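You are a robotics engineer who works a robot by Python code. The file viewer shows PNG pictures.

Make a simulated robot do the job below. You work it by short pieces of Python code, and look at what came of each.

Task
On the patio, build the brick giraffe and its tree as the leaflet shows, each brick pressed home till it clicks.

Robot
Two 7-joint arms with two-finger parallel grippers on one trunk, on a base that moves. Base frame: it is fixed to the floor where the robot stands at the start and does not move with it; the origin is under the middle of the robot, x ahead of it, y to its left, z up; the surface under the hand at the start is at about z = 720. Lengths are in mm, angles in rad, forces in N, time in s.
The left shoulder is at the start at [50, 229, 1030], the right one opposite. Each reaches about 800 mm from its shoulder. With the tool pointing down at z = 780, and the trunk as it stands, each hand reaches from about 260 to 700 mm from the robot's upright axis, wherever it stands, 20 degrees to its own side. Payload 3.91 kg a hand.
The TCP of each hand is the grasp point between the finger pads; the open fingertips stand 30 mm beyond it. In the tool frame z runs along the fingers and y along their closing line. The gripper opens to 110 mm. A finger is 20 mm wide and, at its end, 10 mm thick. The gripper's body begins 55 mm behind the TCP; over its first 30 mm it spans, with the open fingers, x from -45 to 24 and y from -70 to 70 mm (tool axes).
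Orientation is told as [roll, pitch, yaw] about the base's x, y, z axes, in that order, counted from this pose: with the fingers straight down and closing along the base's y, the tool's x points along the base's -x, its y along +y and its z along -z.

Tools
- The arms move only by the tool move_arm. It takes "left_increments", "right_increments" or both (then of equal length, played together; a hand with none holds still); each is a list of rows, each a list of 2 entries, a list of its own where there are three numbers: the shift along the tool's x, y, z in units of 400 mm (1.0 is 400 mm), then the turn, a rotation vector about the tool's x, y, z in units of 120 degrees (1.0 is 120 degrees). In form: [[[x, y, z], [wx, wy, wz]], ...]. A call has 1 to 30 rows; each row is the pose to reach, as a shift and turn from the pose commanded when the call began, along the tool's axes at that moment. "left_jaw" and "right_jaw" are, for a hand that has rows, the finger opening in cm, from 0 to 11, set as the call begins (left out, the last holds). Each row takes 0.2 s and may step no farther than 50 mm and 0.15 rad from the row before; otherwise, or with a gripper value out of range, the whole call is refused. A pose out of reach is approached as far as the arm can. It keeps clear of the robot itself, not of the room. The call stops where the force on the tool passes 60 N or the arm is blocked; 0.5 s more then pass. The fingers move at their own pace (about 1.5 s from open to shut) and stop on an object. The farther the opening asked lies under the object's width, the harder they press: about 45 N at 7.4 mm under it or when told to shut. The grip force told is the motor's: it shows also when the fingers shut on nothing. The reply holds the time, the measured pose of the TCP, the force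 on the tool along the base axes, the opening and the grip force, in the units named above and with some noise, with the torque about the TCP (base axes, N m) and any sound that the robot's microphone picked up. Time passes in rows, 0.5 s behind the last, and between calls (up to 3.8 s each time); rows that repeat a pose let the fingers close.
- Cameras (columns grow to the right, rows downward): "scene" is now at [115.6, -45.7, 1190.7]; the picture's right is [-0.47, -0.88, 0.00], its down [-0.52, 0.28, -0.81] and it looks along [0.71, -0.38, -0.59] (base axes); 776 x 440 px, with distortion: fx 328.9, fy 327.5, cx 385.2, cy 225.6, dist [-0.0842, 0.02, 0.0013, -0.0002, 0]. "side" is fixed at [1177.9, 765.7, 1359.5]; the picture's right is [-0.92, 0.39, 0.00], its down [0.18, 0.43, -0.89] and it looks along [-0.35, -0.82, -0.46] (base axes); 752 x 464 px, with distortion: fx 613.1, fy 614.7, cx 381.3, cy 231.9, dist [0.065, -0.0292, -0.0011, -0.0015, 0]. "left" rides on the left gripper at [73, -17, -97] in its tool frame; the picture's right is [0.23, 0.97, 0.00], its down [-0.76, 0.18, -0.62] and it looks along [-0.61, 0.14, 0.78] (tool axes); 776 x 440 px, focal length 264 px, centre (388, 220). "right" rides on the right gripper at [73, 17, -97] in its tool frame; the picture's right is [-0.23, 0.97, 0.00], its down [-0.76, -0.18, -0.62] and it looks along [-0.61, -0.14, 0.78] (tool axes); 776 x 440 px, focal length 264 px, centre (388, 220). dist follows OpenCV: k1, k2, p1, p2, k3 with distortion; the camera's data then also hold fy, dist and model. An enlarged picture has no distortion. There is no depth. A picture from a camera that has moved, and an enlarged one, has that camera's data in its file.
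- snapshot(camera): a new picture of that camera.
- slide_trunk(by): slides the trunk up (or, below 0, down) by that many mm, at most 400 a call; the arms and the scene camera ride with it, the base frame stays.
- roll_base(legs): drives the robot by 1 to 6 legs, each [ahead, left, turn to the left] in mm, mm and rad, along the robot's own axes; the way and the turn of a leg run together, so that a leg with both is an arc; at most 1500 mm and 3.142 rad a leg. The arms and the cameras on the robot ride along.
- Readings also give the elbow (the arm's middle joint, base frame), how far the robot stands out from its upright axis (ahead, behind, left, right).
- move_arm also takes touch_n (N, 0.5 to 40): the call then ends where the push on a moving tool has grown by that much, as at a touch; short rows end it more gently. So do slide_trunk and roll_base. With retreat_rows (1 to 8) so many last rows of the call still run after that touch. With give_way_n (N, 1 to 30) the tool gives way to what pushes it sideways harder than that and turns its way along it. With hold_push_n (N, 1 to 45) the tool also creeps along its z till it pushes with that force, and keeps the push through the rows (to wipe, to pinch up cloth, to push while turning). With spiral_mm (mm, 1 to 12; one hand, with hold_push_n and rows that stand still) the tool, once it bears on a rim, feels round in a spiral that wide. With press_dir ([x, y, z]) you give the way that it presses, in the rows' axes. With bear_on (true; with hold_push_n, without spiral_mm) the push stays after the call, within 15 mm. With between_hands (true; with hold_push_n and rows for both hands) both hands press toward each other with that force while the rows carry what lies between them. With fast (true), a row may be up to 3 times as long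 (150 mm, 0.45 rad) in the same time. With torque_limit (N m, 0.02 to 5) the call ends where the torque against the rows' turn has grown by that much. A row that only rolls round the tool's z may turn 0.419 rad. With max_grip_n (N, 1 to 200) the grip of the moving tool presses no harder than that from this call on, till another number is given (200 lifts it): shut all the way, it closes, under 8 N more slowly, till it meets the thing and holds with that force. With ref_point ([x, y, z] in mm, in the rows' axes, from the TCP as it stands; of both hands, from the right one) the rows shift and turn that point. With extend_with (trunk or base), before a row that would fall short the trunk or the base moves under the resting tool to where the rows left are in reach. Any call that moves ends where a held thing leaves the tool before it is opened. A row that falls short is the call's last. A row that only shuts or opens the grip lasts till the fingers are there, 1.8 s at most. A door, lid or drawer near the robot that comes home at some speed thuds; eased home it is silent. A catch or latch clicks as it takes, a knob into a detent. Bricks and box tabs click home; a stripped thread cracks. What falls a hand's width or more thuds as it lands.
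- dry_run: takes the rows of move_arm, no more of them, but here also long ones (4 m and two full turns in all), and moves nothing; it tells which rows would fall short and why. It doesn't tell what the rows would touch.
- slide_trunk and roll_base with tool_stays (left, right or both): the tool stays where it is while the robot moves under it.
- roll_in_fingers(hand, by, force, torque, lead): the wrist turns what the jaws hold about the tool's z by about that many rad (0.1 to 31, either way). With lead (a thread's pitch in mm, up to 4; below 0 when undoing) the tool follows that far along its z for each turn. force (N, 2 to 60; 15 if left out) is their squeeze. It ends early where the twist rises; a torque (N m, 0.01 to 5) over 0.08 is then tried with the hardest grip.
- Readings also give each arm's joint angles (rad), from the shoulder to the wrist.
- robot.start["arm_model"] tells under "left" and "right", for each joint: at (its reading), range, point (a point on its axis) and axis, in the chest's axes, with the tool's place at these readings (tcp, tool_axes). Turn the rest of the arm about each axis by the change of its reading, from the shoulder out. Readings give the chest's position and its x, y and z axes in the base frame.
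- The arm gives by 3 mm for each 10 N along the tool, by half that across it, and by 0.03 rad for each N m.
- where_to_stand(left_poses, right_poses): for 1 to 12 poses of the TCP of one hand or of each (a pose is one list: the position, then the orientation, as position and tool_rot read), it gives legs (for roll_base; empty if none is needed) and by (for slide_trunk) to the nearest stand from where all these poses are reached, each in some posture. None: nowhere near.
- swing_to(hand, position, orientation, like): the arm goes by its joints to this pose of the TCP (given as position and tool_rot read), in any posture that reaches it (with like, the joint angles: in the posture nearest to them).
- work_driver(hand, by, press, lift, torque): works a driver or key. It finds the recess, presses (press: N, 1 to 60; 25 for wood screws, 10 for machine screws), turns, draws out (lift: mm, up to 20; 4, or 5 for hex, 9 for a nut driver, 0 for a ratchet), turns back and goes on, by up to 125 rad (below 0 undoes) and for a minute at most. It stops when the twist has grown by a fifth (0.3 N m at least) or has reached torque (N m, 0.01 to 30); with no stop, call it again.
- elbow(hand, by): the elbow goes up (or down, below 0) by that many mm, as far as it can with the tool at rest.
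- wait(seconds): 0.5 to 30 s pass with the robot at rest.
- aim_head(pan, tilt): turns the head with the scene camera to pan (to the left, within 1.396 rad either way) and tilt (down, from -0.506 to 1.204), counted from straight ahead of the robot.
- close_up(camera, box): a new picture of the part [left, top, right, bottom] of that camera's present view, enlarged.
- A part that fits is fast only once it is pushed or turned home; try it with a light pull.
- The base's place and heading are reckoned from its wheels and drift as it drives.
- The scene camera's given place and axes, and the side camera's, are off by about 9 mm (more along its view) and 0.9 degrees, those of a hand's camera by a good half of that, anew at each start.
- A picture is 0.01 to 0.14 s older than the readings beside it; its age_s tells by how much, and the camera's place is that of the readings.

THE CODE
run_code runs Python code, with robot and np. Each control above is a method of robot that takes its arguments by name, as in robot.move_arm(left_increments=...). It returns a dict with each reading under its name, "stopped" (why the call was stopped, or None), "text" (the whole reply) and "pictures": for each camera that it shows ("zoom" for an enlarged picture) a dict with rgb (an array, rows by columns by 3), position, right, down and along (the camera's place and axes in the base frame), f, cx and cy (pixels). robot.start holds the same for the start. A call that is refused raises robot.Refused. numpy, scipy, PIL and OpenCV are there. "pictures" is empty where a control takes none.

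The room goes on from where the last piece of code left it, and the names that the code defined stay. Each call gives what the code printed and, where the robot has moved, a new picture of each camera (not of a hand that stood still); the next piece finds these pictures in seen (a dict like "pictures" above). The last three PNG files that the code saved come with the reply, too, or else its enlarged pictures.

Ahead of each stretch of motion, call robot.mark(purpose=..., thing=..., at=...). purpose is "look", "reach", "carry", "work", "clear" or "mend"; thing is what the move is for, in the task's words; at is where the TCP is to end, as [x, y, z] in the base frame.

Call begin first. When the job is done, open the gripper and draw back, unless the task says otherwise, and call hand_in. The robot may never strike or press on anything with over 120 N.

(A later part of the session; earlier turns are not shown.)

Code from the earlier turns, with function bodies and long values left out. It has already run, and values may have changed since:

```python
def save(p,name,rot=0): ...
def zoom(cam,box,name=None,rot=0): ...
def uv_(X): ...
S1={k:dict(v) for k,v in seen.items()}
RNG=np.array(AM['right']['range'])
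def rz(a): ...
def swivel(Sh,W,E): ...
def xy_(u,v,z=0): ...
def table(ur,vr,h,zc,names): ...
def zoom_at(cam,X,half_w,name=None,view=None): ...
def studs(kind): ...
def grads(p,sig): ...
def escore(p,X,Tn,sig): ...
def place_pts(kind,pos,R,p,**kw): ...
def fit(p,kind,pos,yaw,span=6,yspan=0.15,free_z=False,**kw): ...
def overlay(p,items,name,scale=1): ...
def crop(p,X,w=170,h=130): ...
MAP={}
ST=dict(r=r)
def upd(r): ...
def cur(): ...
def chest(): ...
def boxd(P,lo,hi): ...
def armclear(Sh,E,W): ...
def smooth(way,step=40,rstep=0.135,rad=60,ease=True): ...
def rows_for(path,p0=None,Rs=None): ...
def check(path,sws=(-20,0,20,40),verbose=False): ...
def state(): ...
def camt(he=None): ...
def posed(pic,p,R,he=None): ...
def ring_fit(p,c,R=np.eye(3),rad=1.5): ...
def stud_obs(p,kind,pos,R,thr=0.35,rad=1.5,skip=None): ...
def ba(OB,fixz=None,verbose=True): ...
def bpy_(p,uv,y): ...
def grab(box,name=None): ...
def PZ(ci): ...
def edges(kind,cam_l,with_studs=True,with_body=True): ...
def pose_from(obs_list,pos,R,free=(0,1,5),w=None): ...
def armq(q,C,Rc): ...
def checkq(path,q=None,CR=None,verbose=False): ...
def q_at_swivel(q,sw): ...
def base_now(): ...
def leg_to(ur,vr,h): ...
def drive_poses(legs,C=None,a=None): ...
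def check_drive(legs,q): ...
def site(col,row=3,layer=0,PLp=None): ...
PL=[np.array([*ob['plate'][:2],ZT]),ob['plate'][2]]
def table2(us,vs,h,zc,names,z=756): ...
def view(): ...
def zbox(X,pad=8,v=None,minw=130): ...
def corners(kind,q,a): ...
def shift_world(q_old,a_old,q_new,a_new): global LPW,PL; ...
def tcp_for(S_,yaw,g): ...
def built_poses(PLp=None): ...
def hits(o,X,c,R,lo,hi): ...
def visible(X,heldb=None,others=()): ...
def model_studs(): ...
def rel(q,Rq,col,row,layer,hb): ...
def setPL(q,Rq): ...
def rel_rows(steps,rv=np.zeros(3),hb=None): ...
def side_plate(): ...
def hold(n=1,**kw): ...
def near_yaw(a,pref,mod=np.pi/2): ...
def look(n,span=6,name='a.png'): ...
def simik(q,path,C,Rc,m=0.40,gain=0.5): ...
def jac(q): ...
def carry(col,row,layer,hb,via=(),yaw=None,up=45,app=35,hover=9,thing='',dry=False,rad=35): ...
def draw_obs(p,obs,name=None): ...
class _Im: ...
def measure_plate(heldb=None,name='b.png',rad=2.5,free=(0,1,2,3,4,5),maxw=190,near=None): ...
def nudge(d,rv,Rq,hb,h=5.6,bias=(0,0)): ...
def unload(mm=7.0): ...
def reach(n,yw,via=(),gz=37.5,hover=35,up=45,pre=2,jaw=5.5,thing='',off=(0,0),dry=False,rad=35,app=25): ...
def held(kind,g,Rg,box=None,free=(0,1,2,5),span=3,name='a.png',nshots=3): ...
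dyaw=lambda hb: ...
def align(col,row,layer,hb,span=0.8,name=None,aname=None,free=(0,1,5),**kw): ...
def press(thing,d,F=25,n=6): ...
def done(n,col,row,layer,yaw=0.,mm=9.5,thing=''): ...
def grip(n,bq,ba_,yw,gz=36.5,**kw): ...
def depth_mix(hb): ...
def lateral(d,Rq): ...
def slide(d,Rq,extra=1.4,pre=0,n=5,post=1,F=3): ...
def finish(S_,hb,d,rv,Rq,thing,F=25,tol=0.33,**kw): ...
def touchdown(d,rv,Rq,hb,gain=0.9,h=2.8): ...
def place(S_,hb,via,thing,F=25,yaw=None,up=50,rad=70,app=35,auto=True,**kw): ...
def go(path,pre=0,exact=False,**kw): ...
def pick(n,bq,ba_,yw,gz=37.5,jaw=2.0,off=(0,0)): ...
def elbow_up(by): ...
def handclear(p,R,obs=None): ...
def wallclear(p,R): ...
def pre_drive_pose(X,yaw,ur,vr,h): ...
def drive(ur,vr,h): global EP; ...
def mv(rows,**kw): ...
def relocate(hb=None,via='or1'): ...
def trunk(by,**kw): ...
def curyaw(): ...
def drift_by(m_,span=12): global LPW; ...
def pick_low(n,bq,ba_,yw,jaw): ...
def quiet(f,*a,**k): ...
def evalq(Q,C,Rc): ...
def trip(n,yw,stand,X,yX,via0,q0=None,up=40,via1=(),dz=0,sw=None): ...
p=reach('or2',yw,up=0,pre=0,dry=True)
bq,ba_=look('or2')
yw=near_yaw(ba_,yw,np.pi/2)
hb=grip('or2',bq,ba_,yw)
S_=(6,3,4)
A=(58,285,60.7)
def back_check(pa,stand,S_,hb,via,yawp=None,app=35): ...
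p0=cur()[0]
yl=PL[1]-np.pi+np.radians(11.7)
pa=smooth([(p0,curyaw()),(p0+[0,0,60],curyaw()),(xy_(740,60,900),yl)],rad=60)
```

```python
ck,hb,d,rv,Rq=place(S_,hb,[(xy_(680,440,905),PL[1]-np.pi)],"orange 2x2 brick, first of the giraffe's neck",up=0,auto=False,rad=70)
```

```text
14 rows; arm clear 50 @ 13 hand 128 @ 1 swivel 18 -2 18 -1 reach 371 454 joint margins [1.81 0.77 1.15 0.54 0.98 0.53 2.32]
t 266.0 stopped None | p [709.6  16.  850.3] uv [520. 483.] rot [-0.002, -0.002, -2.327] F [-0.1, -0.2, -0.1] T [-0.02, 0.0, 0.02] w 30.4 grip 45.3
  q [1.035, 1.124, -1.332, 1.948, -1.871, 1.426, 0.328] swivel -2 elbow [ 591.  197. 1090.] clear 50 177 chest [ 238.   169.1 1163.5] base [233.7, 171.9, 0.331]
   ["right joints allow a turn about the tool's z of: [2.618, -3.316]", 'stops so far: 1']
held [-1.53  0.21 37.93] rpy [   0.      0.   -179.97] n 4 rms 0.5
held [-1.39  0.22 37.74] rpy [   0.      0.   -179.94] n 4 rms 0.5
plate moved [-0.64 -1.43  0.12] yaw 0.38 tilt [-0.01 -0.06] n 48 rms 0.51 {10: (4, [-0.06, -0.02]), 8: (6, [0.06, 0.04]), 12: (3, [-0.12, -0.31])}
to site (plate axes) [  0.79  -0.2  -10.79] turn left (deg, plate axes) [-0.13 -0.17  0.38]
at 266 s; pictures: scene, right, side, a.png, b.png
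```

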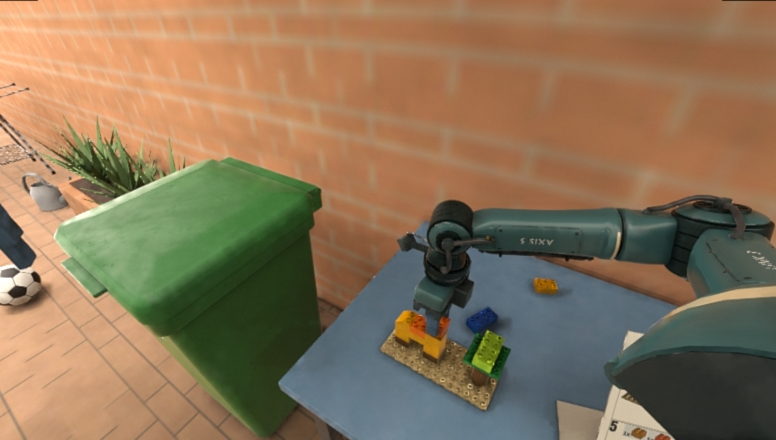

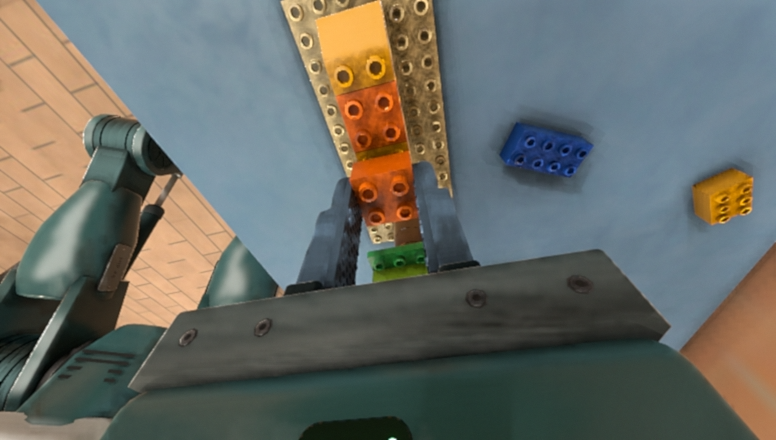

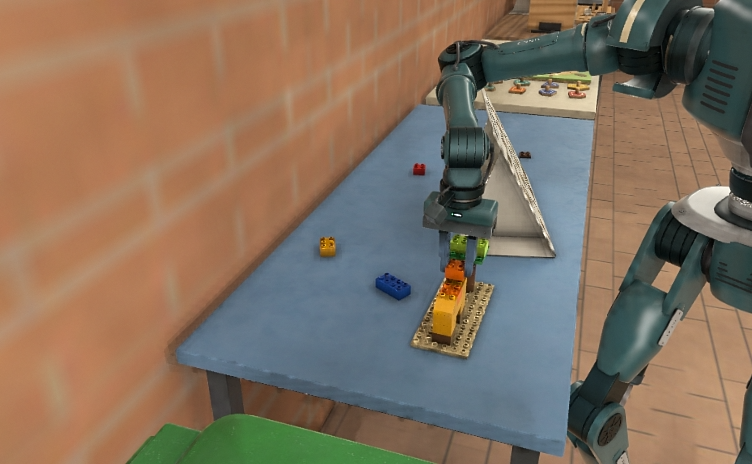

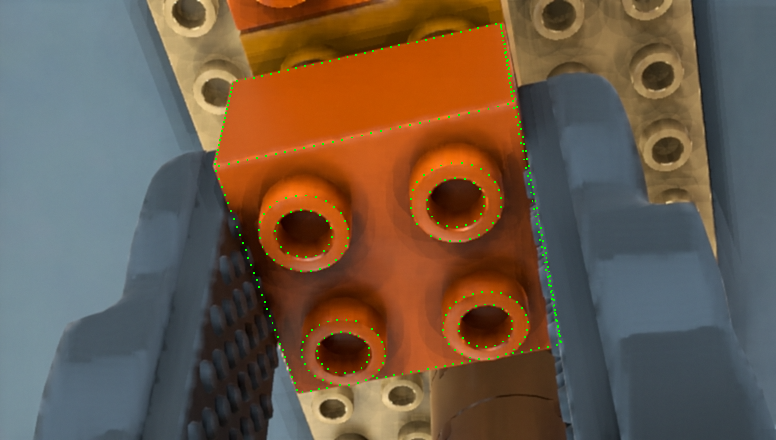

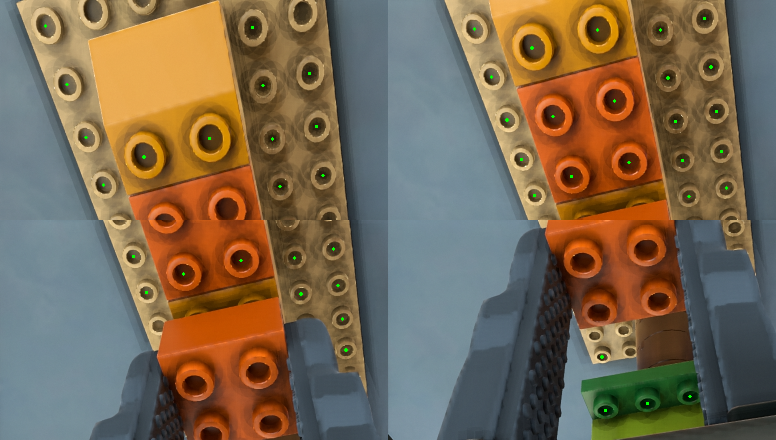

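```python
def seat(S_,hb,d,rv,Rq,thing,F=25):
    robot.mark(purpose="carry",thing=thing,at=(cur()[0]+d).tolist()); ck=False
    touchdown(d,rv,Rq,hb); hb,d,rv,Rq=align(*S_,hb)
    if lateral(d,Rq)<1.8: ck,hb,d,rv,Rq=finish(S_,hb,d,rv,Rq,"press home: "+thing,F=F)
    zoom_at('side',site(*S_)+[0,-13,10],60,'c.png',S1['side'])
    return ck,hb,d,rv,Rq
ck,hb,d,rv,Rq=seat(S_,hb,d,rv,Rq,"orange 2x2 brick, first of the giraffe's neck")
```

```text
t 267.2 stopped None | p [711.1  15.8 841.4] uv [521. 484.] rot [-0.005, -0.001, -2.325] F [-1.3, -0.1, 2.6] T [0.03, -0.01, 0.01] w 30.4 grip 44.8
  q [1.023, 1.117, -1.337, 1.932, -1.881, 1.41, 0.323] swivel -2 elbow [ 588.  196. 1088.] clear 48 178 chest [ 237.8  169.2 1163.5] base [233.6, 171.9, 0.331]
   ["right joints allow a turn about the tool's z of: [2.618, -3.316]", 'stops so far: 1']
held [-1.41  0.26 37.74] rpy [   0.      0.   -179.82] n 4 rms 0.49
plate moved [ 0.8  -0.33 -1.45] yaw -0.04 tilt [ 0.11 -0.1 ] n 47 rms 0.54 {10: (3, [-0.06, 0.02]), 8: (6, [0.04, 0.02]), 12: (3, [-0.08, -0.31])}
to site (plate axes) [ 0.14 -0.04 -3.45] turn left (deg, plate axes) [-0.18 -0.16  0.11]
t 268.6 stopped None | p [709.6  15.3 839.7] uv [520. 483.] rot [0.0, -0.001, -2.324] F [-3.3, -3.7, 23.8] T [-0.13, 0.16, 0.04] w 30.4 grip 45.0
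  q [1.012, 1.11, -1.339, 1.922, -1.89, 1.403, 0.319] swivel -2 elbow [ 589.  194. 1087.] clear 46 176 chest [ 235.3  170.  1163.6] base [233.6, 171.8, 0.331]
   ["right joints allow a turn about the tool's z of: [2.793, -3.316]", 'heard: click', 'stops so far: 1']
held [-1.43  0.24 37.74] rpy [   0.      0.   -179.98] n 4 rms 0.52
plate moved [-1.29 -0.83  0.42] yaw 0.01 tilt [-0.04 -0.09] n 34 rms 0.47 {10: (2, [-0.07, 0.02]), 8: (4, [0.05, -0.01])}
to site (plate axes) [ 0.09 -0.03  0.12] turn left (deg, plate axes) [-0.04 -0.14  0.22]
CLICK
at 269 s; pictures: scene, right, side, a.png, c.png
```

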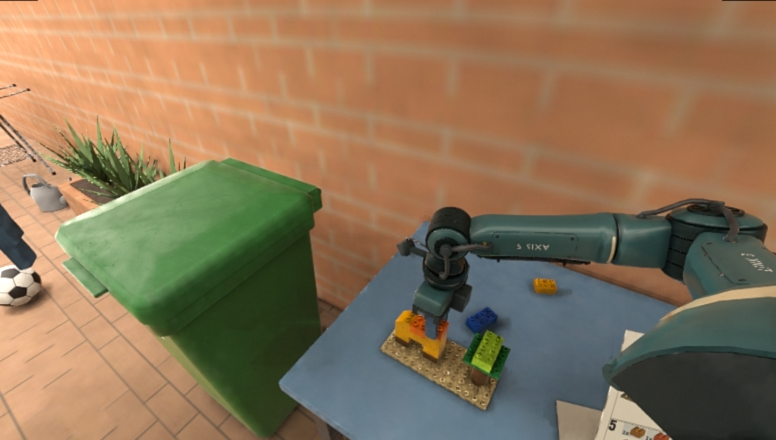

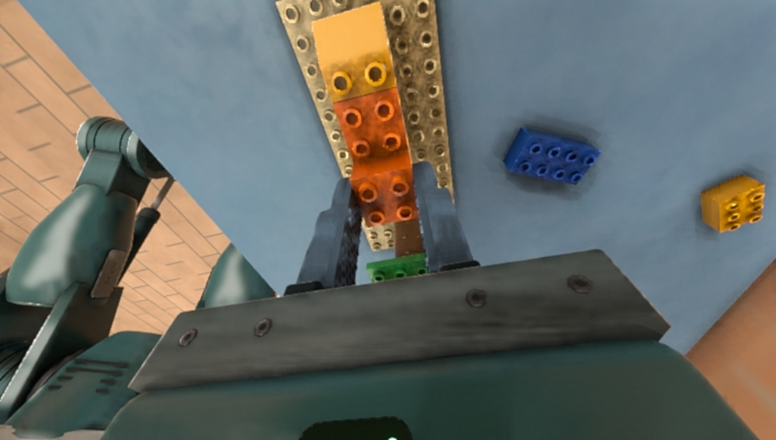

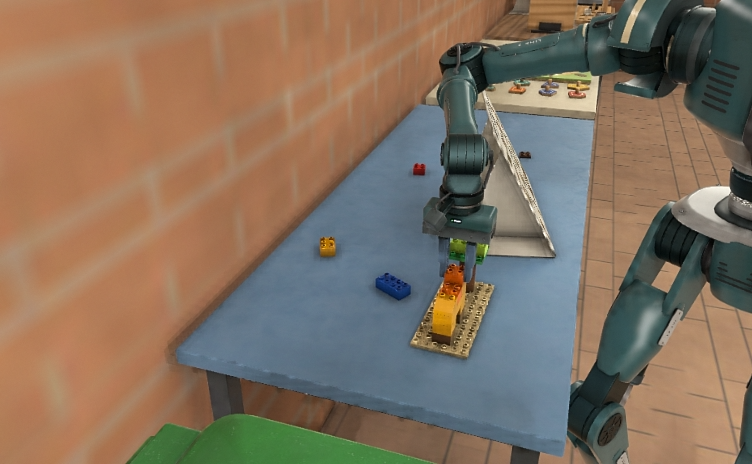

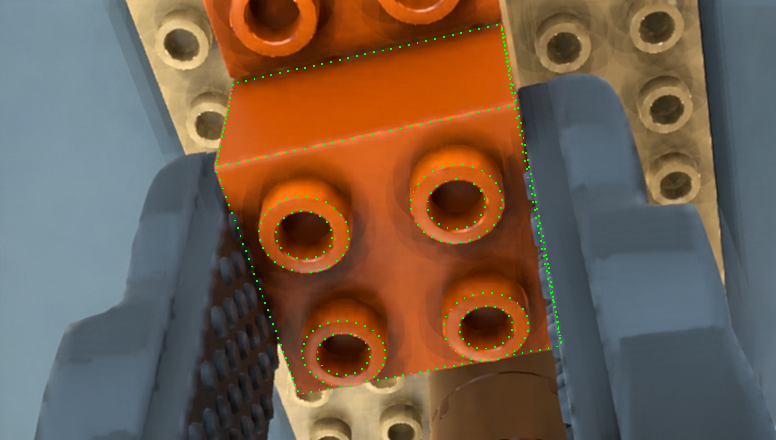

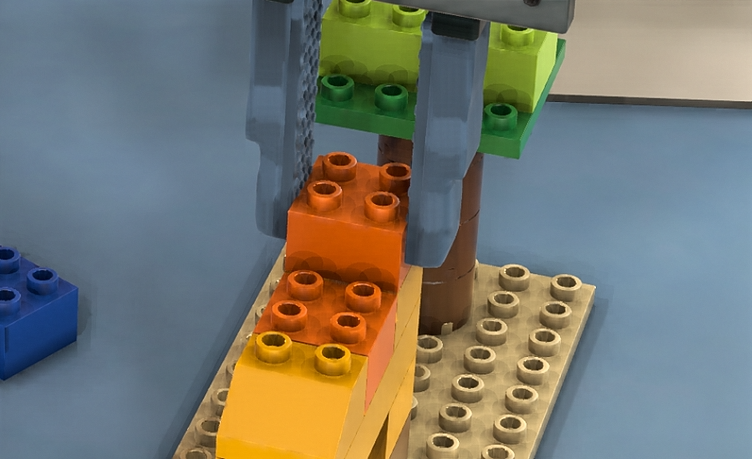

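```python
print(np.degrees(MAP['y5'][1]),uv_(MAP['y5'][0]),np.degrees(curyaw()))
for stand in [(30,100,15),(30,60,20),(40,20,28),(42,-40,35),(42,-110,45)]:
    for yo in (-132,-222):
      for dz in (0,35):
        yw=near_yaw(MAP['y5'][1],np.radians(yo),np.pi/2); yX=curyaw()-np.radians(60.3-stand[2])
        r=trip('y5',yw,stand,xy_(545,-295,1060),yX,[],up=100,dz=dz); print(stand,yo,dz,r[1:])
```

```text
-41.92553113426526 [ 550.135 -286.204  718.437] -133.15539158840332
(30, 100, 15) -132 0 ((52, 148, 456, 158, np.float64(0.15)), -12, (107, 31, 143, 69), (71, 0, 500, 292, np.float64(0.21)), 18, array([ 706.,  371., 1060.]))
(30, 100, 15) -132 35 ((51, 140, 451, 158, np.float64(0.25)), -8, (137, 31, 143, 69), (71, 0, 516, 292, np.float64(0.31)), 19, array([ 706.,  371., 1025.]))
(30, 100, 15) -222 0 ((52, 148, 456, 158, np.float64(0.15)), -12, (107, 31, 143, 69), (71, 22, 500, 279, np.float64(0.21)), 18, array([ 706.,  371., 1060.]))
(30, 100, 15) -222 35 ((51, 140, 451, 158, np.float64(0.25)), -8, (137, 31, 143, 69), (71, 22, 516, 279, np.float64(0.31)), 19, array([ 706.,  371., 1025.]))
(30, 60, 20) -132 0 ((52, 135, 429, 179, np.float64(0.16)), -11, (110, 31, 166, 70), (71, 0, 475, 296, np.float64(0.22)), 21, array([ 686.,  345., 1060.]))
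(30, 60, 20) -132 35 ((51, 121, 423, 179, np.float64(0.28)), -6, (145, 31, 166, 70), (71, 0, 492, 296, np.float64(0.34)), 22, array([ 686.,  345., 1025.]))
(30, 60, 20) -222 0 ((52, 135, 429, 179, np.float64(0.16)), -11, (110, 31, 166, 70), (71, 22, 475, 279, np.float64(0.22)), 21, array([ 686.,  345., 1060.]))
(30, 60, 20) -222 35 ((51, 121, 423, 179, np.float64(0.28)), -6, (145, 31, 166, 70), (71, 22, 492, 279, np.float64(0.34)), 22, array([ 686.,  345., 1025.]))
(40, 20, 28) -132 0 ((51, 85, 388, 206, np.float64(0.25)), -4, (141, 31, 199, 72), (71, 0, 439, 304, np.float64(0.31)), 29, array([ 658.,  287., 1060.]))
(40, 20, 28) -132 35 ((51, 84, 382, 206, np.float64(0.37)), 0, (177, 31, 199, 72), (71, 0, 457, 304, np.float64(0.42)), 32, array([ 658.,  287., 1025.]))
(40, 20, 28) -222 0 ((51, 85, 388, 206, np.float64(0.25)), -4, (141, 31, 199, 72), (71, 22, 439, 279, np.float64(0.31)), 29, array([ 658.,  287., 1060.]))
(40, 20, 28) -222 35 ((51, 84, 382, 206, np.float64(0.37)), 0, (177, 31, 199, 72), (71, 22, 457, 279, np.float64(0.42)), 32, array([ 658.,  287., 1025.]))
(42, -40, 35) -132 0 ((51, 55, 375, 237, np.float64(0.29)), -1, (162, 31, 231, 72), (71, 0, 410, 311, np.float64(0.36)), 32, array([ 627.,  267., 1060.]))
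(42, -40, 35) -132 35 ((51, 53, 375, 237, np.float64(0.38)), 2, (194, 31, 231, 72), (71, 0, 430, 311, np.float64(0.44)), 36, array([ 627.,  267., 1025.]))
(42, -40, 35) -222 0 ((51, 55, 375, 237, np.float64(0.29)), -1, (162, 31, 231, 72), (71, 22, 410, 279, np.float64(0.35)), 32, array([ 627.,  267., 1060.]))
(42, -40, 35) -222 35 ((51, 53, 375, 237, np.float64(0.38)), 2, (194, 31, 231, 72), (71, 22, 430, 279, np.float64(0.44)), 36, array([ 627.,  267., 1025.]))
(42, -110, 45) -132 0 ((52, 23, 375, 267, np.float64(0.3)), 1, (189, 31, 264, 68), (71, 0, 383, 313, np.float64(0.31)), 36, array([ 597.,  237., 1060.]))
(42, -110, 45) -132 35 ((51, 17, 375, 267, np.float64(0.28)), 5, (211, 31, 264, 68), (71, 0, 404, 313, np.float64(0.31)), 41, array([ 597.,  237., 1025.]))
(42, -110, 45) -222 0 ((52, 23, 375, 267, np.float64(0.3)), 1, (189, 31, 264, 68), (71, 22, 383, 278, np.float64(0.31)), 36, array([ 597.,  237., 1060.]))
(42, -110, 45) -222 35 ((51, 17, 375, 267, np.float64(0.28)), 5, (211, 31, 264, 68), (71, 22, 404, 278, np.float64(0.31)), 41, array([ 597.,  237., 1025.]))
at 269 s; pictures: none, as the robot has not moved
```

```python
for stand in [(30,100,15),(30,60,20),(30,20,28),(30,-40,35)]:
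    for yo,yXd in ((-312,-250),(-312,-312),(-42,-100),(48,-30)):
        yw=near_yaw(MAP['y5'][1],np.radians(yo),np.pi/2); yX=np.radians(yXd)
        r=trip('y5',yw,stand,xy_(545,-310,1065),yX,[],up=100,dz=0,via1=[(xy_(548,-305,900),yw)]); print(stand,yo,yXd,len(r[0]),r[1:])
```

```text
(30, 100, 15) -312 -250 13 ((52, 164, 464, 111, np.float64(0.14)), -13, (108, 36, 104, 69), (71, 51, 500, 302, np.float64(0.17)), 19, array([ 717.,  361., 1065.]))
(30, 100, 15) -312 -312 21 ((52, 142, 464, 143, np.float64(0.15)), -12, (110, 36, 133, 69), (71, 51, 500, 315, np.float64(0.2)), 20, array([ 717.,  361., 1065.]))
(30, 100, 15) -42 -100 14 ((52, 127, 464, 162, np.float64(0.14)), -13, (109, 36, 144, 69), (71, 22, 500, 308, np.float64(0.17)), 19, array([ 717.,  361., 1065.]))
(30, 100, 15) 48 -30 23 ((52, 124, 464, 136, np.float64(0.01)), -12, (111, 36, 128, 69), (71, 51, 500, 306, np.float64(-1.32)), 22, array([ 717.,  361., 1065.]))
(30, 60, 20) -312 -250 14 ((51, 151, 436, 133, np.float64(0.15)), -11, (112, 36, 129, 70), (71, 51, 475, 302, np.float64(0.18)), 21, array([ 695.,  334., 1065.]))
(30, 60, 20) -312 -312 22 ((52, 125, 436, 165, np.float64(0.15)), -11, (112, 36, 156, 70), (71, 51, 475, 315, np.float64(0.21)), 21, array([ 695.,  334., 1065.]))
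(30, 60, 20) -42 -100 14 ((51, 115, 436, 179, np.float64(0.15)), -11, (112, 36, 164, 70), (71, 22, 475, 308, np.float64(0.18)), 21, array([ 695.,  334., 1065.]))
(30, 60, 20) 48 -30 22 ((52, 115, 436, 158, np.float64(0.13)), -11, (112, 36, 153, 70), (71, 51, 475, 306, np.float64(-1.2)), 22, array([ 695.,  334., 1065.]))
(30, 20, 28) -312 -250 15 ((51, 127, 404, 158, np.float64(0.24)), -5, (144, 36, 158, 69), (71, 51, 447, 302, np.float64(0.28)), 27, array([ 675.,  279., 1065.]))
(30, 20, 28) -312 -312 23 ((52, 96, 404, 183, np.float64(0.25)), -4, (147, 36, 180, 69), (71, 51, 447, 315, np.float64(0.32)), 27, array([ 675.,  279., 1065.]))
(30, 20, 28) -42 -100 13 ((51, 85, 404, 192, np.float64(0.23)), -5, (140, 36, 186, 69), (71, 22, 447, 308, np.float64(0.27)), 28, array([ 675.,  279., 1065.]))
(30, 20, 28) 48 -30 21 ((52, 91, 404, 181, np.float64(0.22)), -5, (142, 36, 180, 69), (71, 51, 447, 306, np.float64(-1.09)), 28, array([ 675.,  279., 1065.]))
(30, -40, 35) -312 -250 16 ((51, 105, 375, 191, np.float64(0.29)), 0, (169, 36, 189, 68), (71, 51, 420, 302, np.float64(0.34)), 31, array([ 644.,  259., 1065.]))
(30, -40, 35) -312 -312 24 ((52, 66, 375, 213, np.float64(0.31)), 1, (175, 36, 212, 68), (71, 51, 420, 315, np.float64(0.38)), 31, array([ 644.,  259., 1065.]))
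(30, -40, 35) -42 -100 12 ((51, 58, 375, 217, np.float64(0.27)), -2, (162, 36, 214, 68), (71, 22, 420, 308, np.float64(0.32)), 31, array([ 644.,  259., 1065.]))
(30, -40, 35) 48 -30 20 ((52, 69, 375, 215, np.float64(0.28)), -1, (165, 36, 215, 68), (71, 51, 420, 306, np.float64(-0.92)), 31, array([ 644.,  259., 1065.]))
at 269 s; pictures: none, as the robot has not moved
```

```python
print(uv_(np.r_[ST['r']['base position'][:2],0]) if 'base position' in ST['r'] else [k for k in ST['r']])
yw=near_yaw(MAP['y5'][1],np.radians(-312),np.pi/2)
for stand in [(10,70,18),(10,40,22),(0,40,22),(15,20,28)]:
    r=trip('y5',yw,stand,xy_(545,-305,1062),np.radians(-255),[],up=90,via1=[(xy_(548,-300,900),yw)]); print(stand,len(r[0]),r[1:])
    C,Rc=chest(); Q=simik(ST['r']['right_joint angles'],r[0],C,Rc); print(Q[-1].round(2))
print(RNG)
```

```text
['stopped', 'text', 'time_s', 'left_position', 'left_tool_rot', 'left_force', 'left_mean force', 'left_torque', 'left_gripper_width', 'left_finger_force', 'left_joint angles', 'left_elbow', 'right_position', 'right_tool_rot', 'right_force', 'right_mean force', 'right_torque', 'right_gripper_width', 'right_finger_force', 'right_joint angles', 'right_elbow', "right joints allow a turn about the tool's z of", 'trunk travel left (down, up)', 'robot x, y, heading', 'stands out', 'chest position', 'chest axes', 'head pan, tilt', 'heard', 'stops so far', 'pictures']
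(10, 70, 18) 14 ((52, 162, 460, 119, np.float64(0.15)), -13, (108, 33, 114, 65), (71, 51, 499, 306, np.float64(0.18)), 19, array([ 711.,  366., 1062.]))
[ 1.47  1.45 -1.18  1.57 -1.58  1.86  1.01]
(10, 40, 22) 15 ((51, 151, 439, 135, np.float64(0.15)), -11, (110, 33, 133, 66), (71, 51, 482, 306, np.float64(0.19)), 20, array([ 697.,  344., 1062.]))
[ 1.4   1.54 -1.11  1.67 -1.55  1.85  1.1 ]
(0, 40, 22) 15 ((51, 155, 448, 127, np.float64(0.15)), -12, (108, 33, 125, 64), (71, 51, 490, 306, np.float64(0.18)), 20, array([ 705.,  350., 1062.]))
[ 1.42  1.51 -1.14  1.63 -1.56  1.86  1.08]
(15, 20, 28) 15 ((52, 129, 415, 150, np.float64(0.22)), -6, (133, 33, 149, 66), (71, 51, 459, 306, np.float64(0.26)), 26, array([ 685.,  291., 1062.]))
[ 1.22  1.73 -0.99  1.78 -1.46  1.79  1.15]
[[-1.152  2.967]
 [-0.401  2.566]
 [-2.566  2.566]
 [ 0.035  2.513]
 [-2.862  2.862]
 [-2.007  2.007]
 [-3.002  3.002]]
at 269 s; pictures: none, as the robot has not moved
```

```python
stand=(15,20,28)
done('or2',*S_,mm=9,thing="orange neck brick")
r=trip('y5',yw,stand,xy_(545,-305,1064),np.radians(-255),[],up=90,via1=[(xy_(548,-300,900),yw)]); print(r[1:])
robot.mark(purpose="reach",thing="yellow 2x2 brick",at=(MAP['y5'][0]+[0,0,36.5]).tolist())
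go(r[0],pre=2,right_jaw=5.5); state()
C2,R2=check_drive([leg_to(*stand)],np.array(ST['r']['right_joint angles']))
if cur()[0][2]>1055: drive(*stand)
```

```text
unloaded: F [-1.1, -0.8, 6.3] z 839.8
((52, 131, 416, 148, np.float64(0.21)), -7, (132, 36, 147, 67), (71, 51, 459, 306, np.float64(0.25)), 26, array([ 686.,  292., 1064.]))
t 274.6 stopped None | p [ 706.9 -237.5 1060.7] uv [686. 292.] rot [-0.001, 0.002, 2.395] F [-0.4, 0.5, -0.1] T [0.01, 0.01, 0.0] w 55.6 grip 0.1
  q [1.29, 1.73, -1.051, 1.785, -1.475, 1.798, 1.15] swivel -7 elbow [ 541.   36. 1180.] clear 123 156 chest [ 237.5  169.3 1162.7] base [233.7, 171.9, 0.331]
   ["right joints allow a turn about the tool's z of: [1.745, -4.014]", 'stops so far: 1']
drive: arm 126 hand 32 thigh gap 65 end [  14.998   19.991 1162.7  ] 28.0 tcp [ 543.944 -304.928 1060.41 ] shoulder [ 166.655 -158.73  1162.7  ]
drive: arm 126 hand 32 thigh gap 65 end [  14.998   19.991 1162.7  ] 28.0 tcp [ 543.944 -304.928 1060.41 ] shoulder [ 166.655 -158.73  1162.7  ]
t 276.7 stopped None | p [ 206.9 -594.5 1060.6] uv [ 549. -307.] rot [-0.001, 0.002, 1.839] F [0.4, -0.2, -0.2] T [-0.01, -0.02, 0.03] w 55.6 grip 0.1
  q [1.29, 1.73, -1.052, 1.785, -1.475, 1.794, 1.15] swivel -7 elbow [ 292. -448. 1180.] clear 258 105 chest [  22.9   -1.3 1162.4] base [23.3, -1.9, -0.228]
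   ['stops so far: 1']
base [  18.   14. 1162.] 28.4
at 277 s; pictures: scene, right, left, side
```

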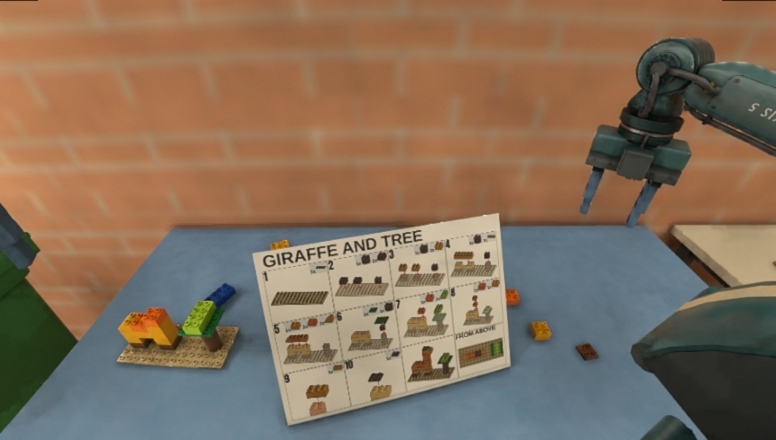

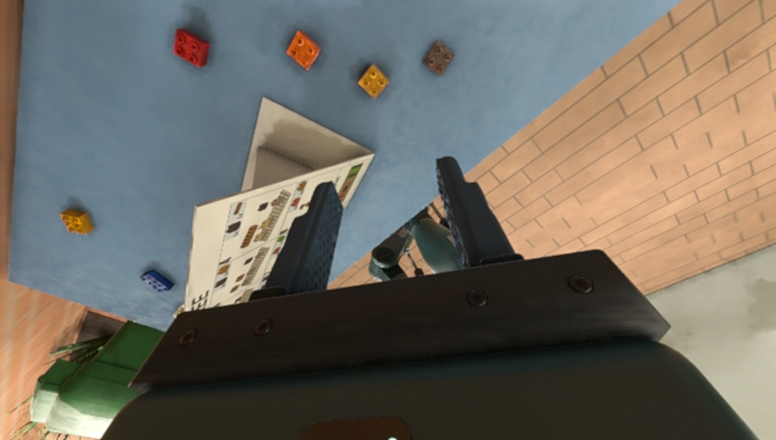

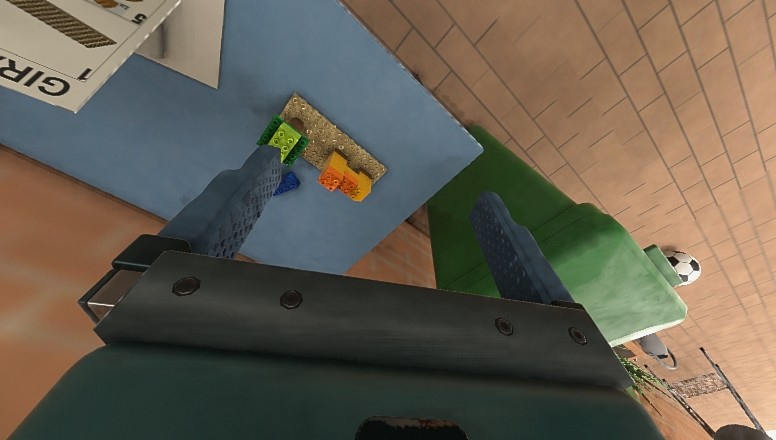

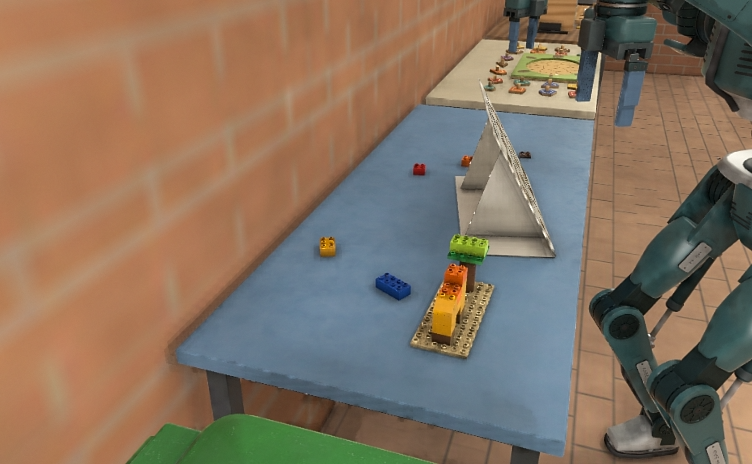

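```python
z1=zoom('scene',[395,265,515,333]); save(z1['rgb'],'a.png')
z2=zoom('scene',[280,352,405,423]); save(z2['rgb'],'b.png')
z3=zoom('scene',[398,322,518,390]); save(z3['rgb'],'c.png')
```

```text
at 277 s; pictures: a.png, b.png, c.png
```

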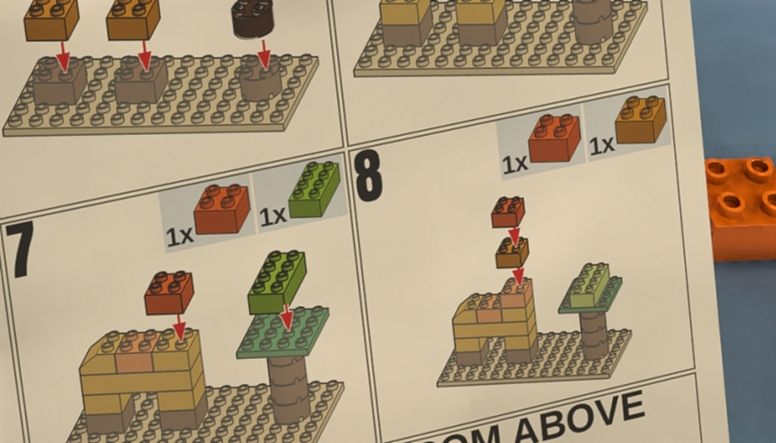

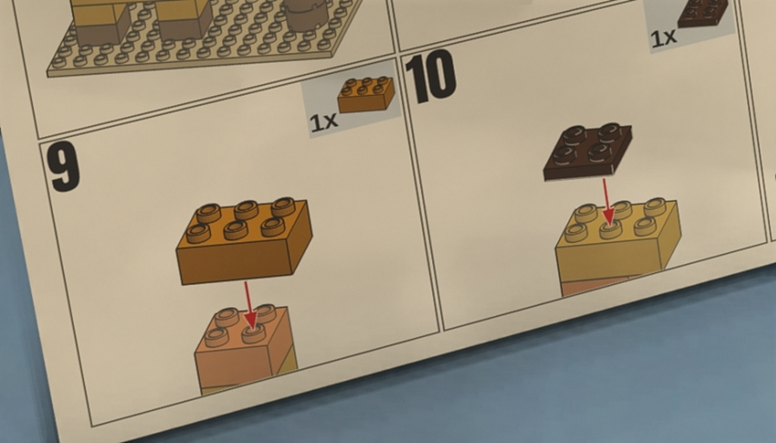

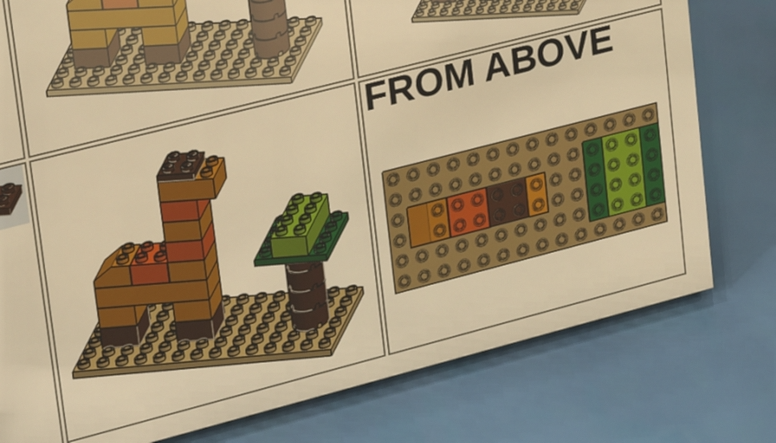

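```python
print(drift_by('y5'))
yw=near_yaw(MAP['y5'][1],curyaw()-np.radians(57),np.pi/2); print(np.degrees(yw),np.degrees(curyaw()))
reach('y5',yw,via=[(xy_(548,-300,900),yw)],up=0,pre=0,jaw=5.5,thing="yellow 2x2 brick",rad=60)
bq,ba_=look('y5')
checkq([(bq+[0,0,55],yw),(bq+[0,0,36.5],yw)],verbose=True);
```

```text
y5 off map [  3.7 -11.3   0.5] 0.7 score 0.78 n 4 rms 0.06
[  3.67  -11.329   0.   ]
-311.92553113426527 -254.6330614754416
13 rows; arm clear 71 @ 12 hand 51 @ 12 swivel -5 -5 26 26 reach 403 464 joint margins [1.71 0.8  1.03 0.68 1.22 0.25 0.81]
t 280.2 stopped None | p [ 225.7 -588.2  789.1] uv [ 559. -290.] rot [0.0, 0.002, 0.84] F [0.2, 0.4, -0.6] T [-0.02, -0.04, 0.05] w 55.6 grip 0.1
  q [0.887, 1.517, -1.457, 1.628, -1.649, 1.005, 2.201] swivel 23 elbow [ 343. -421. 1142.] clear 79 54 chest [  22.5   -0.8 1162.3] base [22.8, -2.3, -0.228]
   ["right joints allow a turn about the tool's z of: [0.698, -5.061]", 'stops so far: 1']
y5 off map [0.5 1.9 0.3] 0.7 score 0.76 n 4 rms 0.22
2 rows; arm clear 70 @ 1 hand 49 @ 1 swivel 24 24 26 26 reach 455 464 joint margins [2.   1.08 1.07 0.92 1.21 1.04 0.81]
 arm [75, 70] 
 hand [52, 49] 
 sw [24, 26]
at 280 s; pictures: scene, right, side, c.png, a.png
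```

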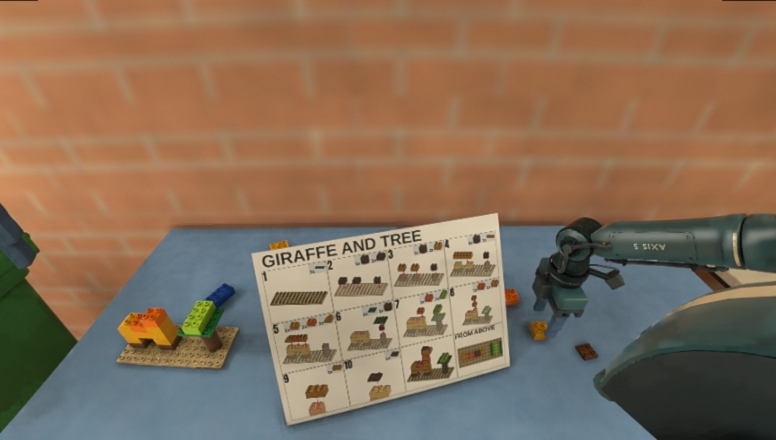

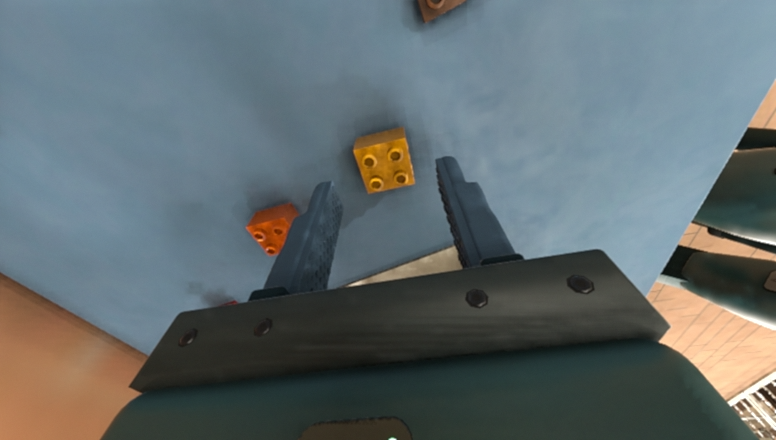

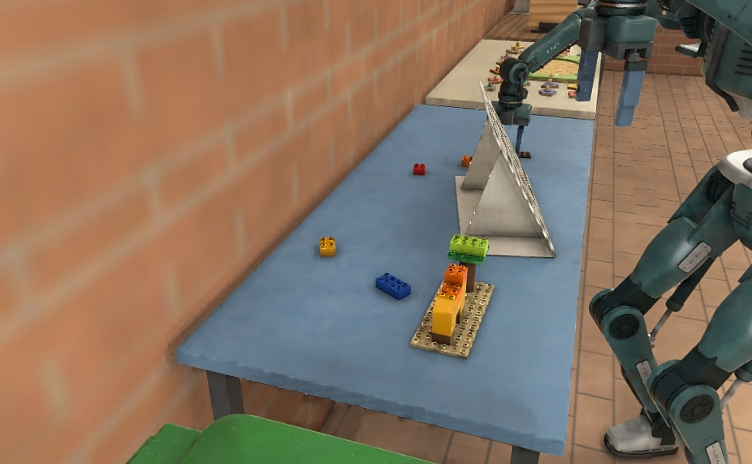

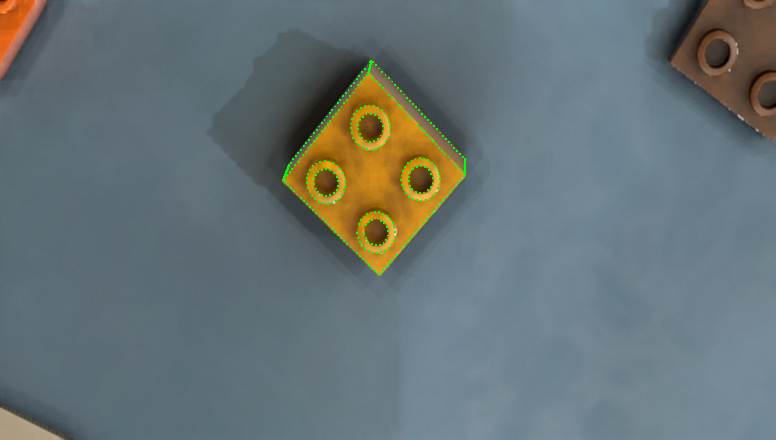

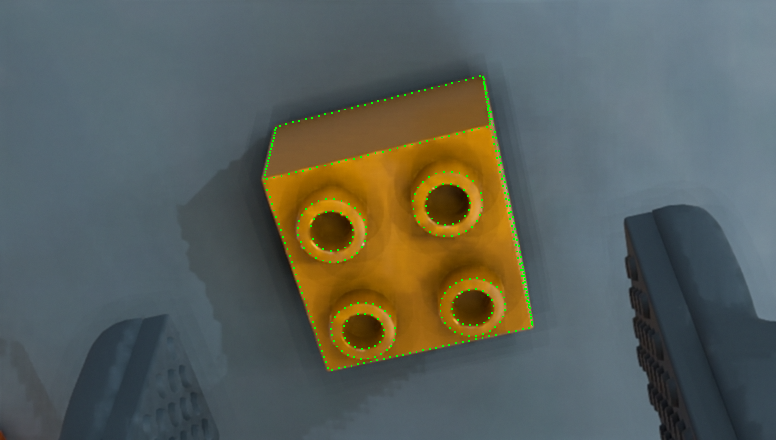

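```python
yw=near_yaw(ba_,yw,np.pi/2); hb=grip('y5',bq,ba_,yw)
S_=(6,3,5); A=(52,285,60.7)
p0=cur()[0]
pa=smooth([(p0,curyaw()),(p0+[0,0,110],curyaw()),(xy_(550,-300,1072),np.radians(-255))],rad=60); back_check(pa,A,S_,hb,[(xy_(600,440,960),np.radians(-160))]); print(len(pa))
```

```text
t 282.2 stopped None | p [ 224.8 -591.2  755.3] uv [ 561. -293.] rot [0.002, 0.003, 0.853] F [0.7, -0.4, 0.6] T [-0.03, 0.01, -0.03] w 30.2 grip 44.8
  q [0.838, 1.454, -1.482, 1.548, -1.651, 0.932, 2.176] swivel 26 elbow [ 355. -417. 1126.] clear 71 52 chest [  22.5   -0.8 1162.3] base [22.8, -2.3, -0.228]
   ["right joints allow a turn about the tool's z of: [0.698, -5.061]", 'stops so far: 1']
by kinematics [ 0.    0.   36.55]
held [-1.42  0.41 37.28] rpy [  0.     0.   -90.07] n 4 rms 0.28
lift (77, 55, 457, 298, np.float64(0.18)) drive (129, 44, 161, 58) after drive tcp [ 670.  304. 1072.] -223 carry (32, 138, 412, 167, np.float64(0.2)) swivel -5
12
at 282 s; pictures: scene, right, side, a.png
```

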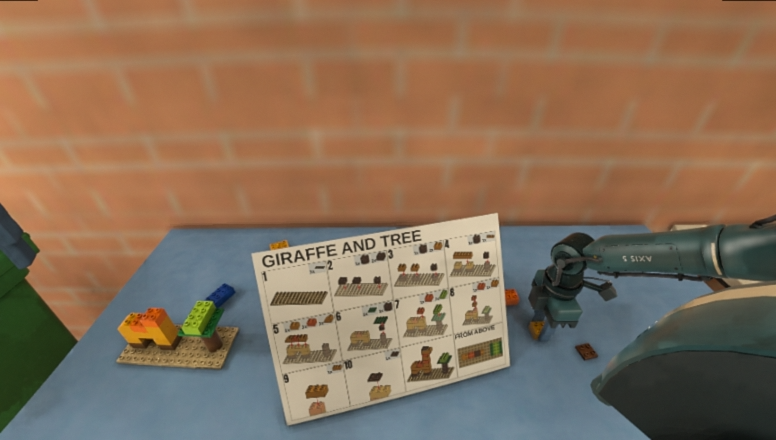

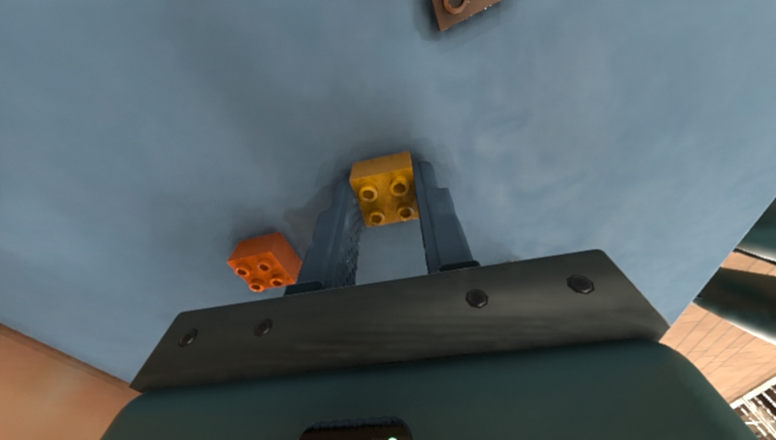

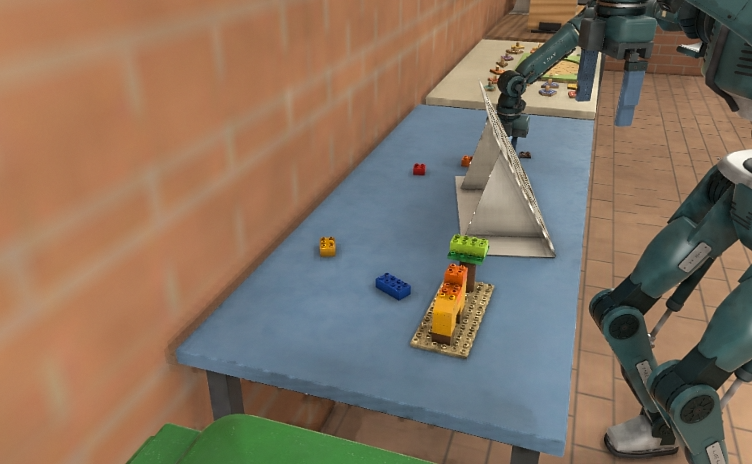

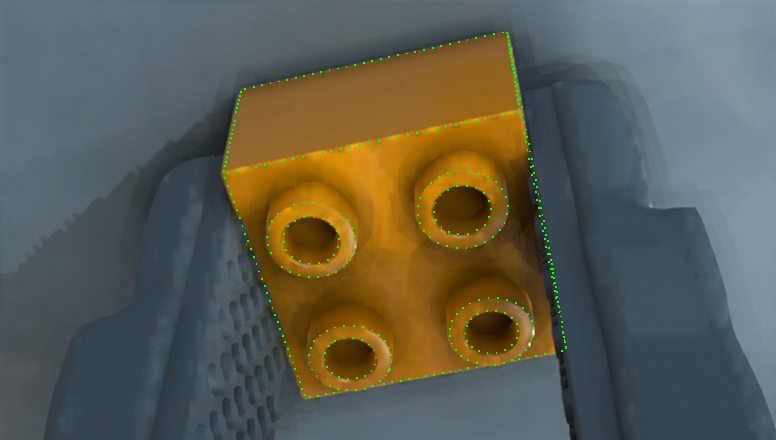

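```python
robot.mark(purpose="carry",thing="yellow 2x2 brick to the giraffe's neck",at=tcp_for(site(*S_),PL[1]-np.pi,hb[1]).tolist())
go(pa); state(); elbow_up(60)
if cur()[0][2]>1060: drive(*A)
print(np.degrees(curyaw()))
```

```text
t 285.0 stopped None | p [ 211.4 -590.8 1074.4] uv [ 550. -301.] rot [-0.001, 0.0, 1.834] F [-0.4, -0.3, -0.2] T [0.0, -0.02, -0.02] w 30.2 grip 45.0
  q [1.218, 1.705, -0.93, 1.777, -1.463, 1.843, 1.178] swivel -8 elbow [ 301. -445. 1183.] clear 267 105 chest [  21.7   -1.6 1160.6] base [22.8, -2.3, -0.228]
   ["right joints allow a turn about the tool's z of: [1.745, -4.189]", 'stops so far: 1']
t 286.6 stopped None | p [ 211.8 -590.9 1074.3] uv [ 551. -301.] rot [-0.003, 0.002, 1.832] F [0.6, 0.2, -0.5] T [-0.01, 0.0, 0.01] w 30.2 grip 45.1
  q [0.6, 1.862, -0.499, 1.78, -1.311, 1.632, 1.143] swivel 5 elbow [ 285. -444. 1236.] clear 267 104 chest [  22.2   -2.1 1164.2] base [22.8, -2.3, -0.228]
   ['stops so far: 1']
drive: arm 186 hand 47 thigh gap 74 end [  52.001  285.009 1164.2  ] 60.7 tcp [ 669.493  305.309 1074.772] shoulder [ 276.174  216.544 1164.2  ]
t 289.0 stopped None | p [ 713.5 -212.6 1073.4] uv [675. 315.] rot [-0.004, 0.001, 2.405] F [0.1, 0.7, -0.1] T [0.0, -0.01, 0.01] w 30.2 grip 45.1
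  q [0.602, 1.862, -0.501, 1.78, -1.311, 1.634, 1.143] swivel 6 elbow [ 533.   53. 1238.] clear 183 146 chest [ 234.5  178.1 1163.8] base [237.2, 180.7, 0.343]
   ['stops so far: 1']
base [  57.  289. 1164.] 61.2
-222.20365027103702
at 289 s; pictures: scene, right, left, side
```

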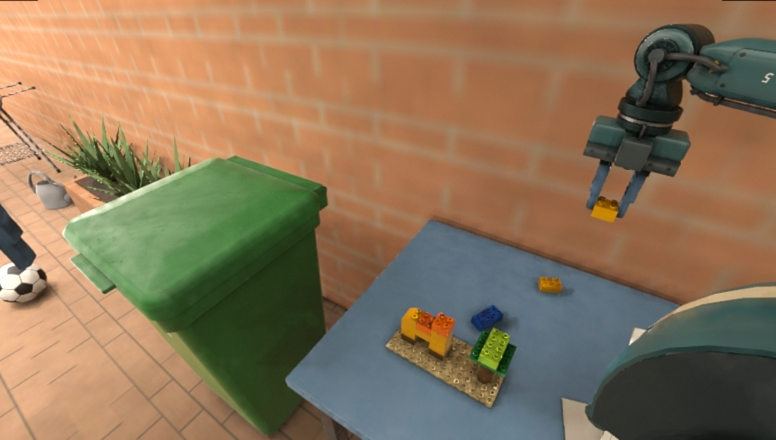

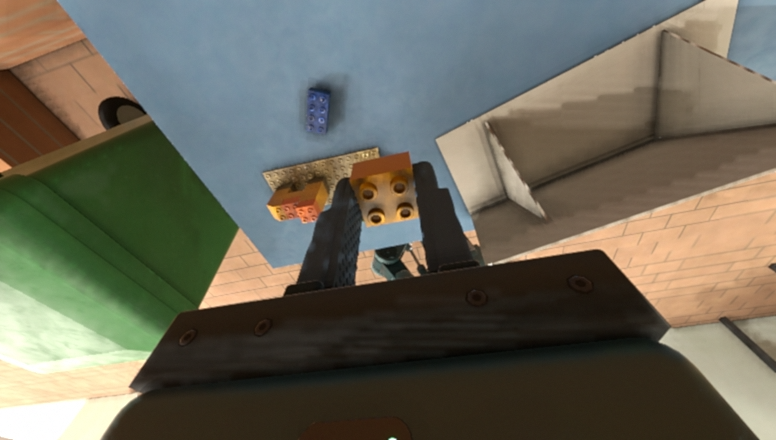

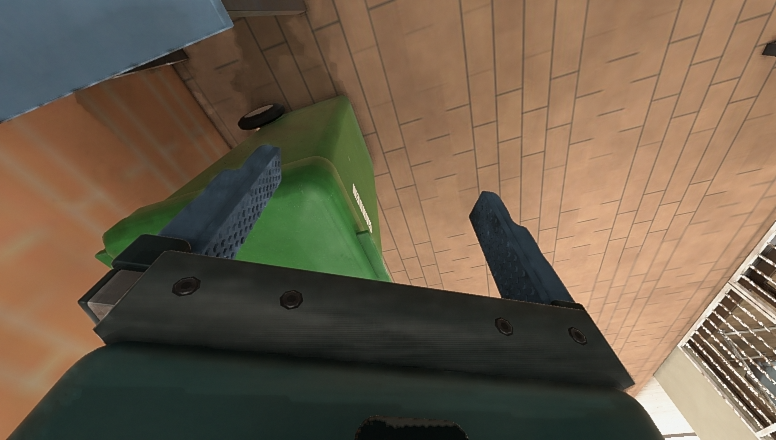

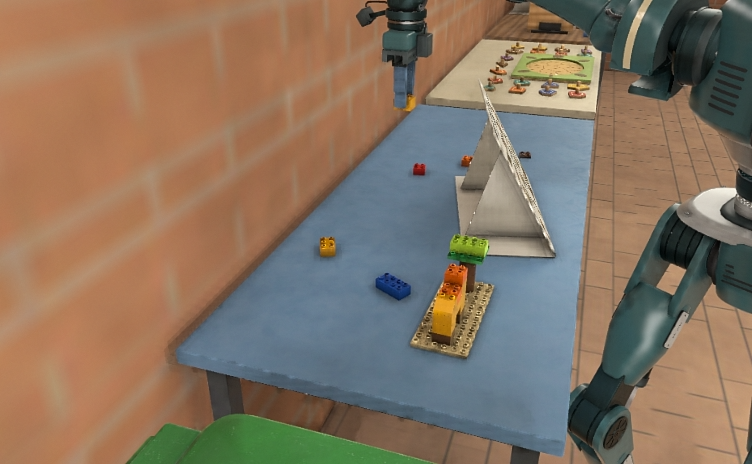

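```python
print(drift_by('blue',span=16)); print(PL, uv_(PL[0]))
q,Rq,OL,pics=measure_plate(hb,name='b.png',rad=4,maxw=130,free=(0,1,5))
```

```text
blue off map [-0.8 12.8  0.4] 1.3 score 0.62 n 8 rms 0.15
[-0.789 12.764  0.   ]
[array([700.973,   3.879, 718.437]), np.float64(0.8217051621258393)] [521.595 468.312 718.437]
plate moved [3.13 1.88 0.14] yaw 0.4 tilt [0. 0.] n 104 rms 0.32 {8: (4, [-0.02, 0.06]), 10: (4, [-0.11, 0.12]), 14: (6, [0.0, 0.18])}
at 289 s; pictures: c.png, b.png
```

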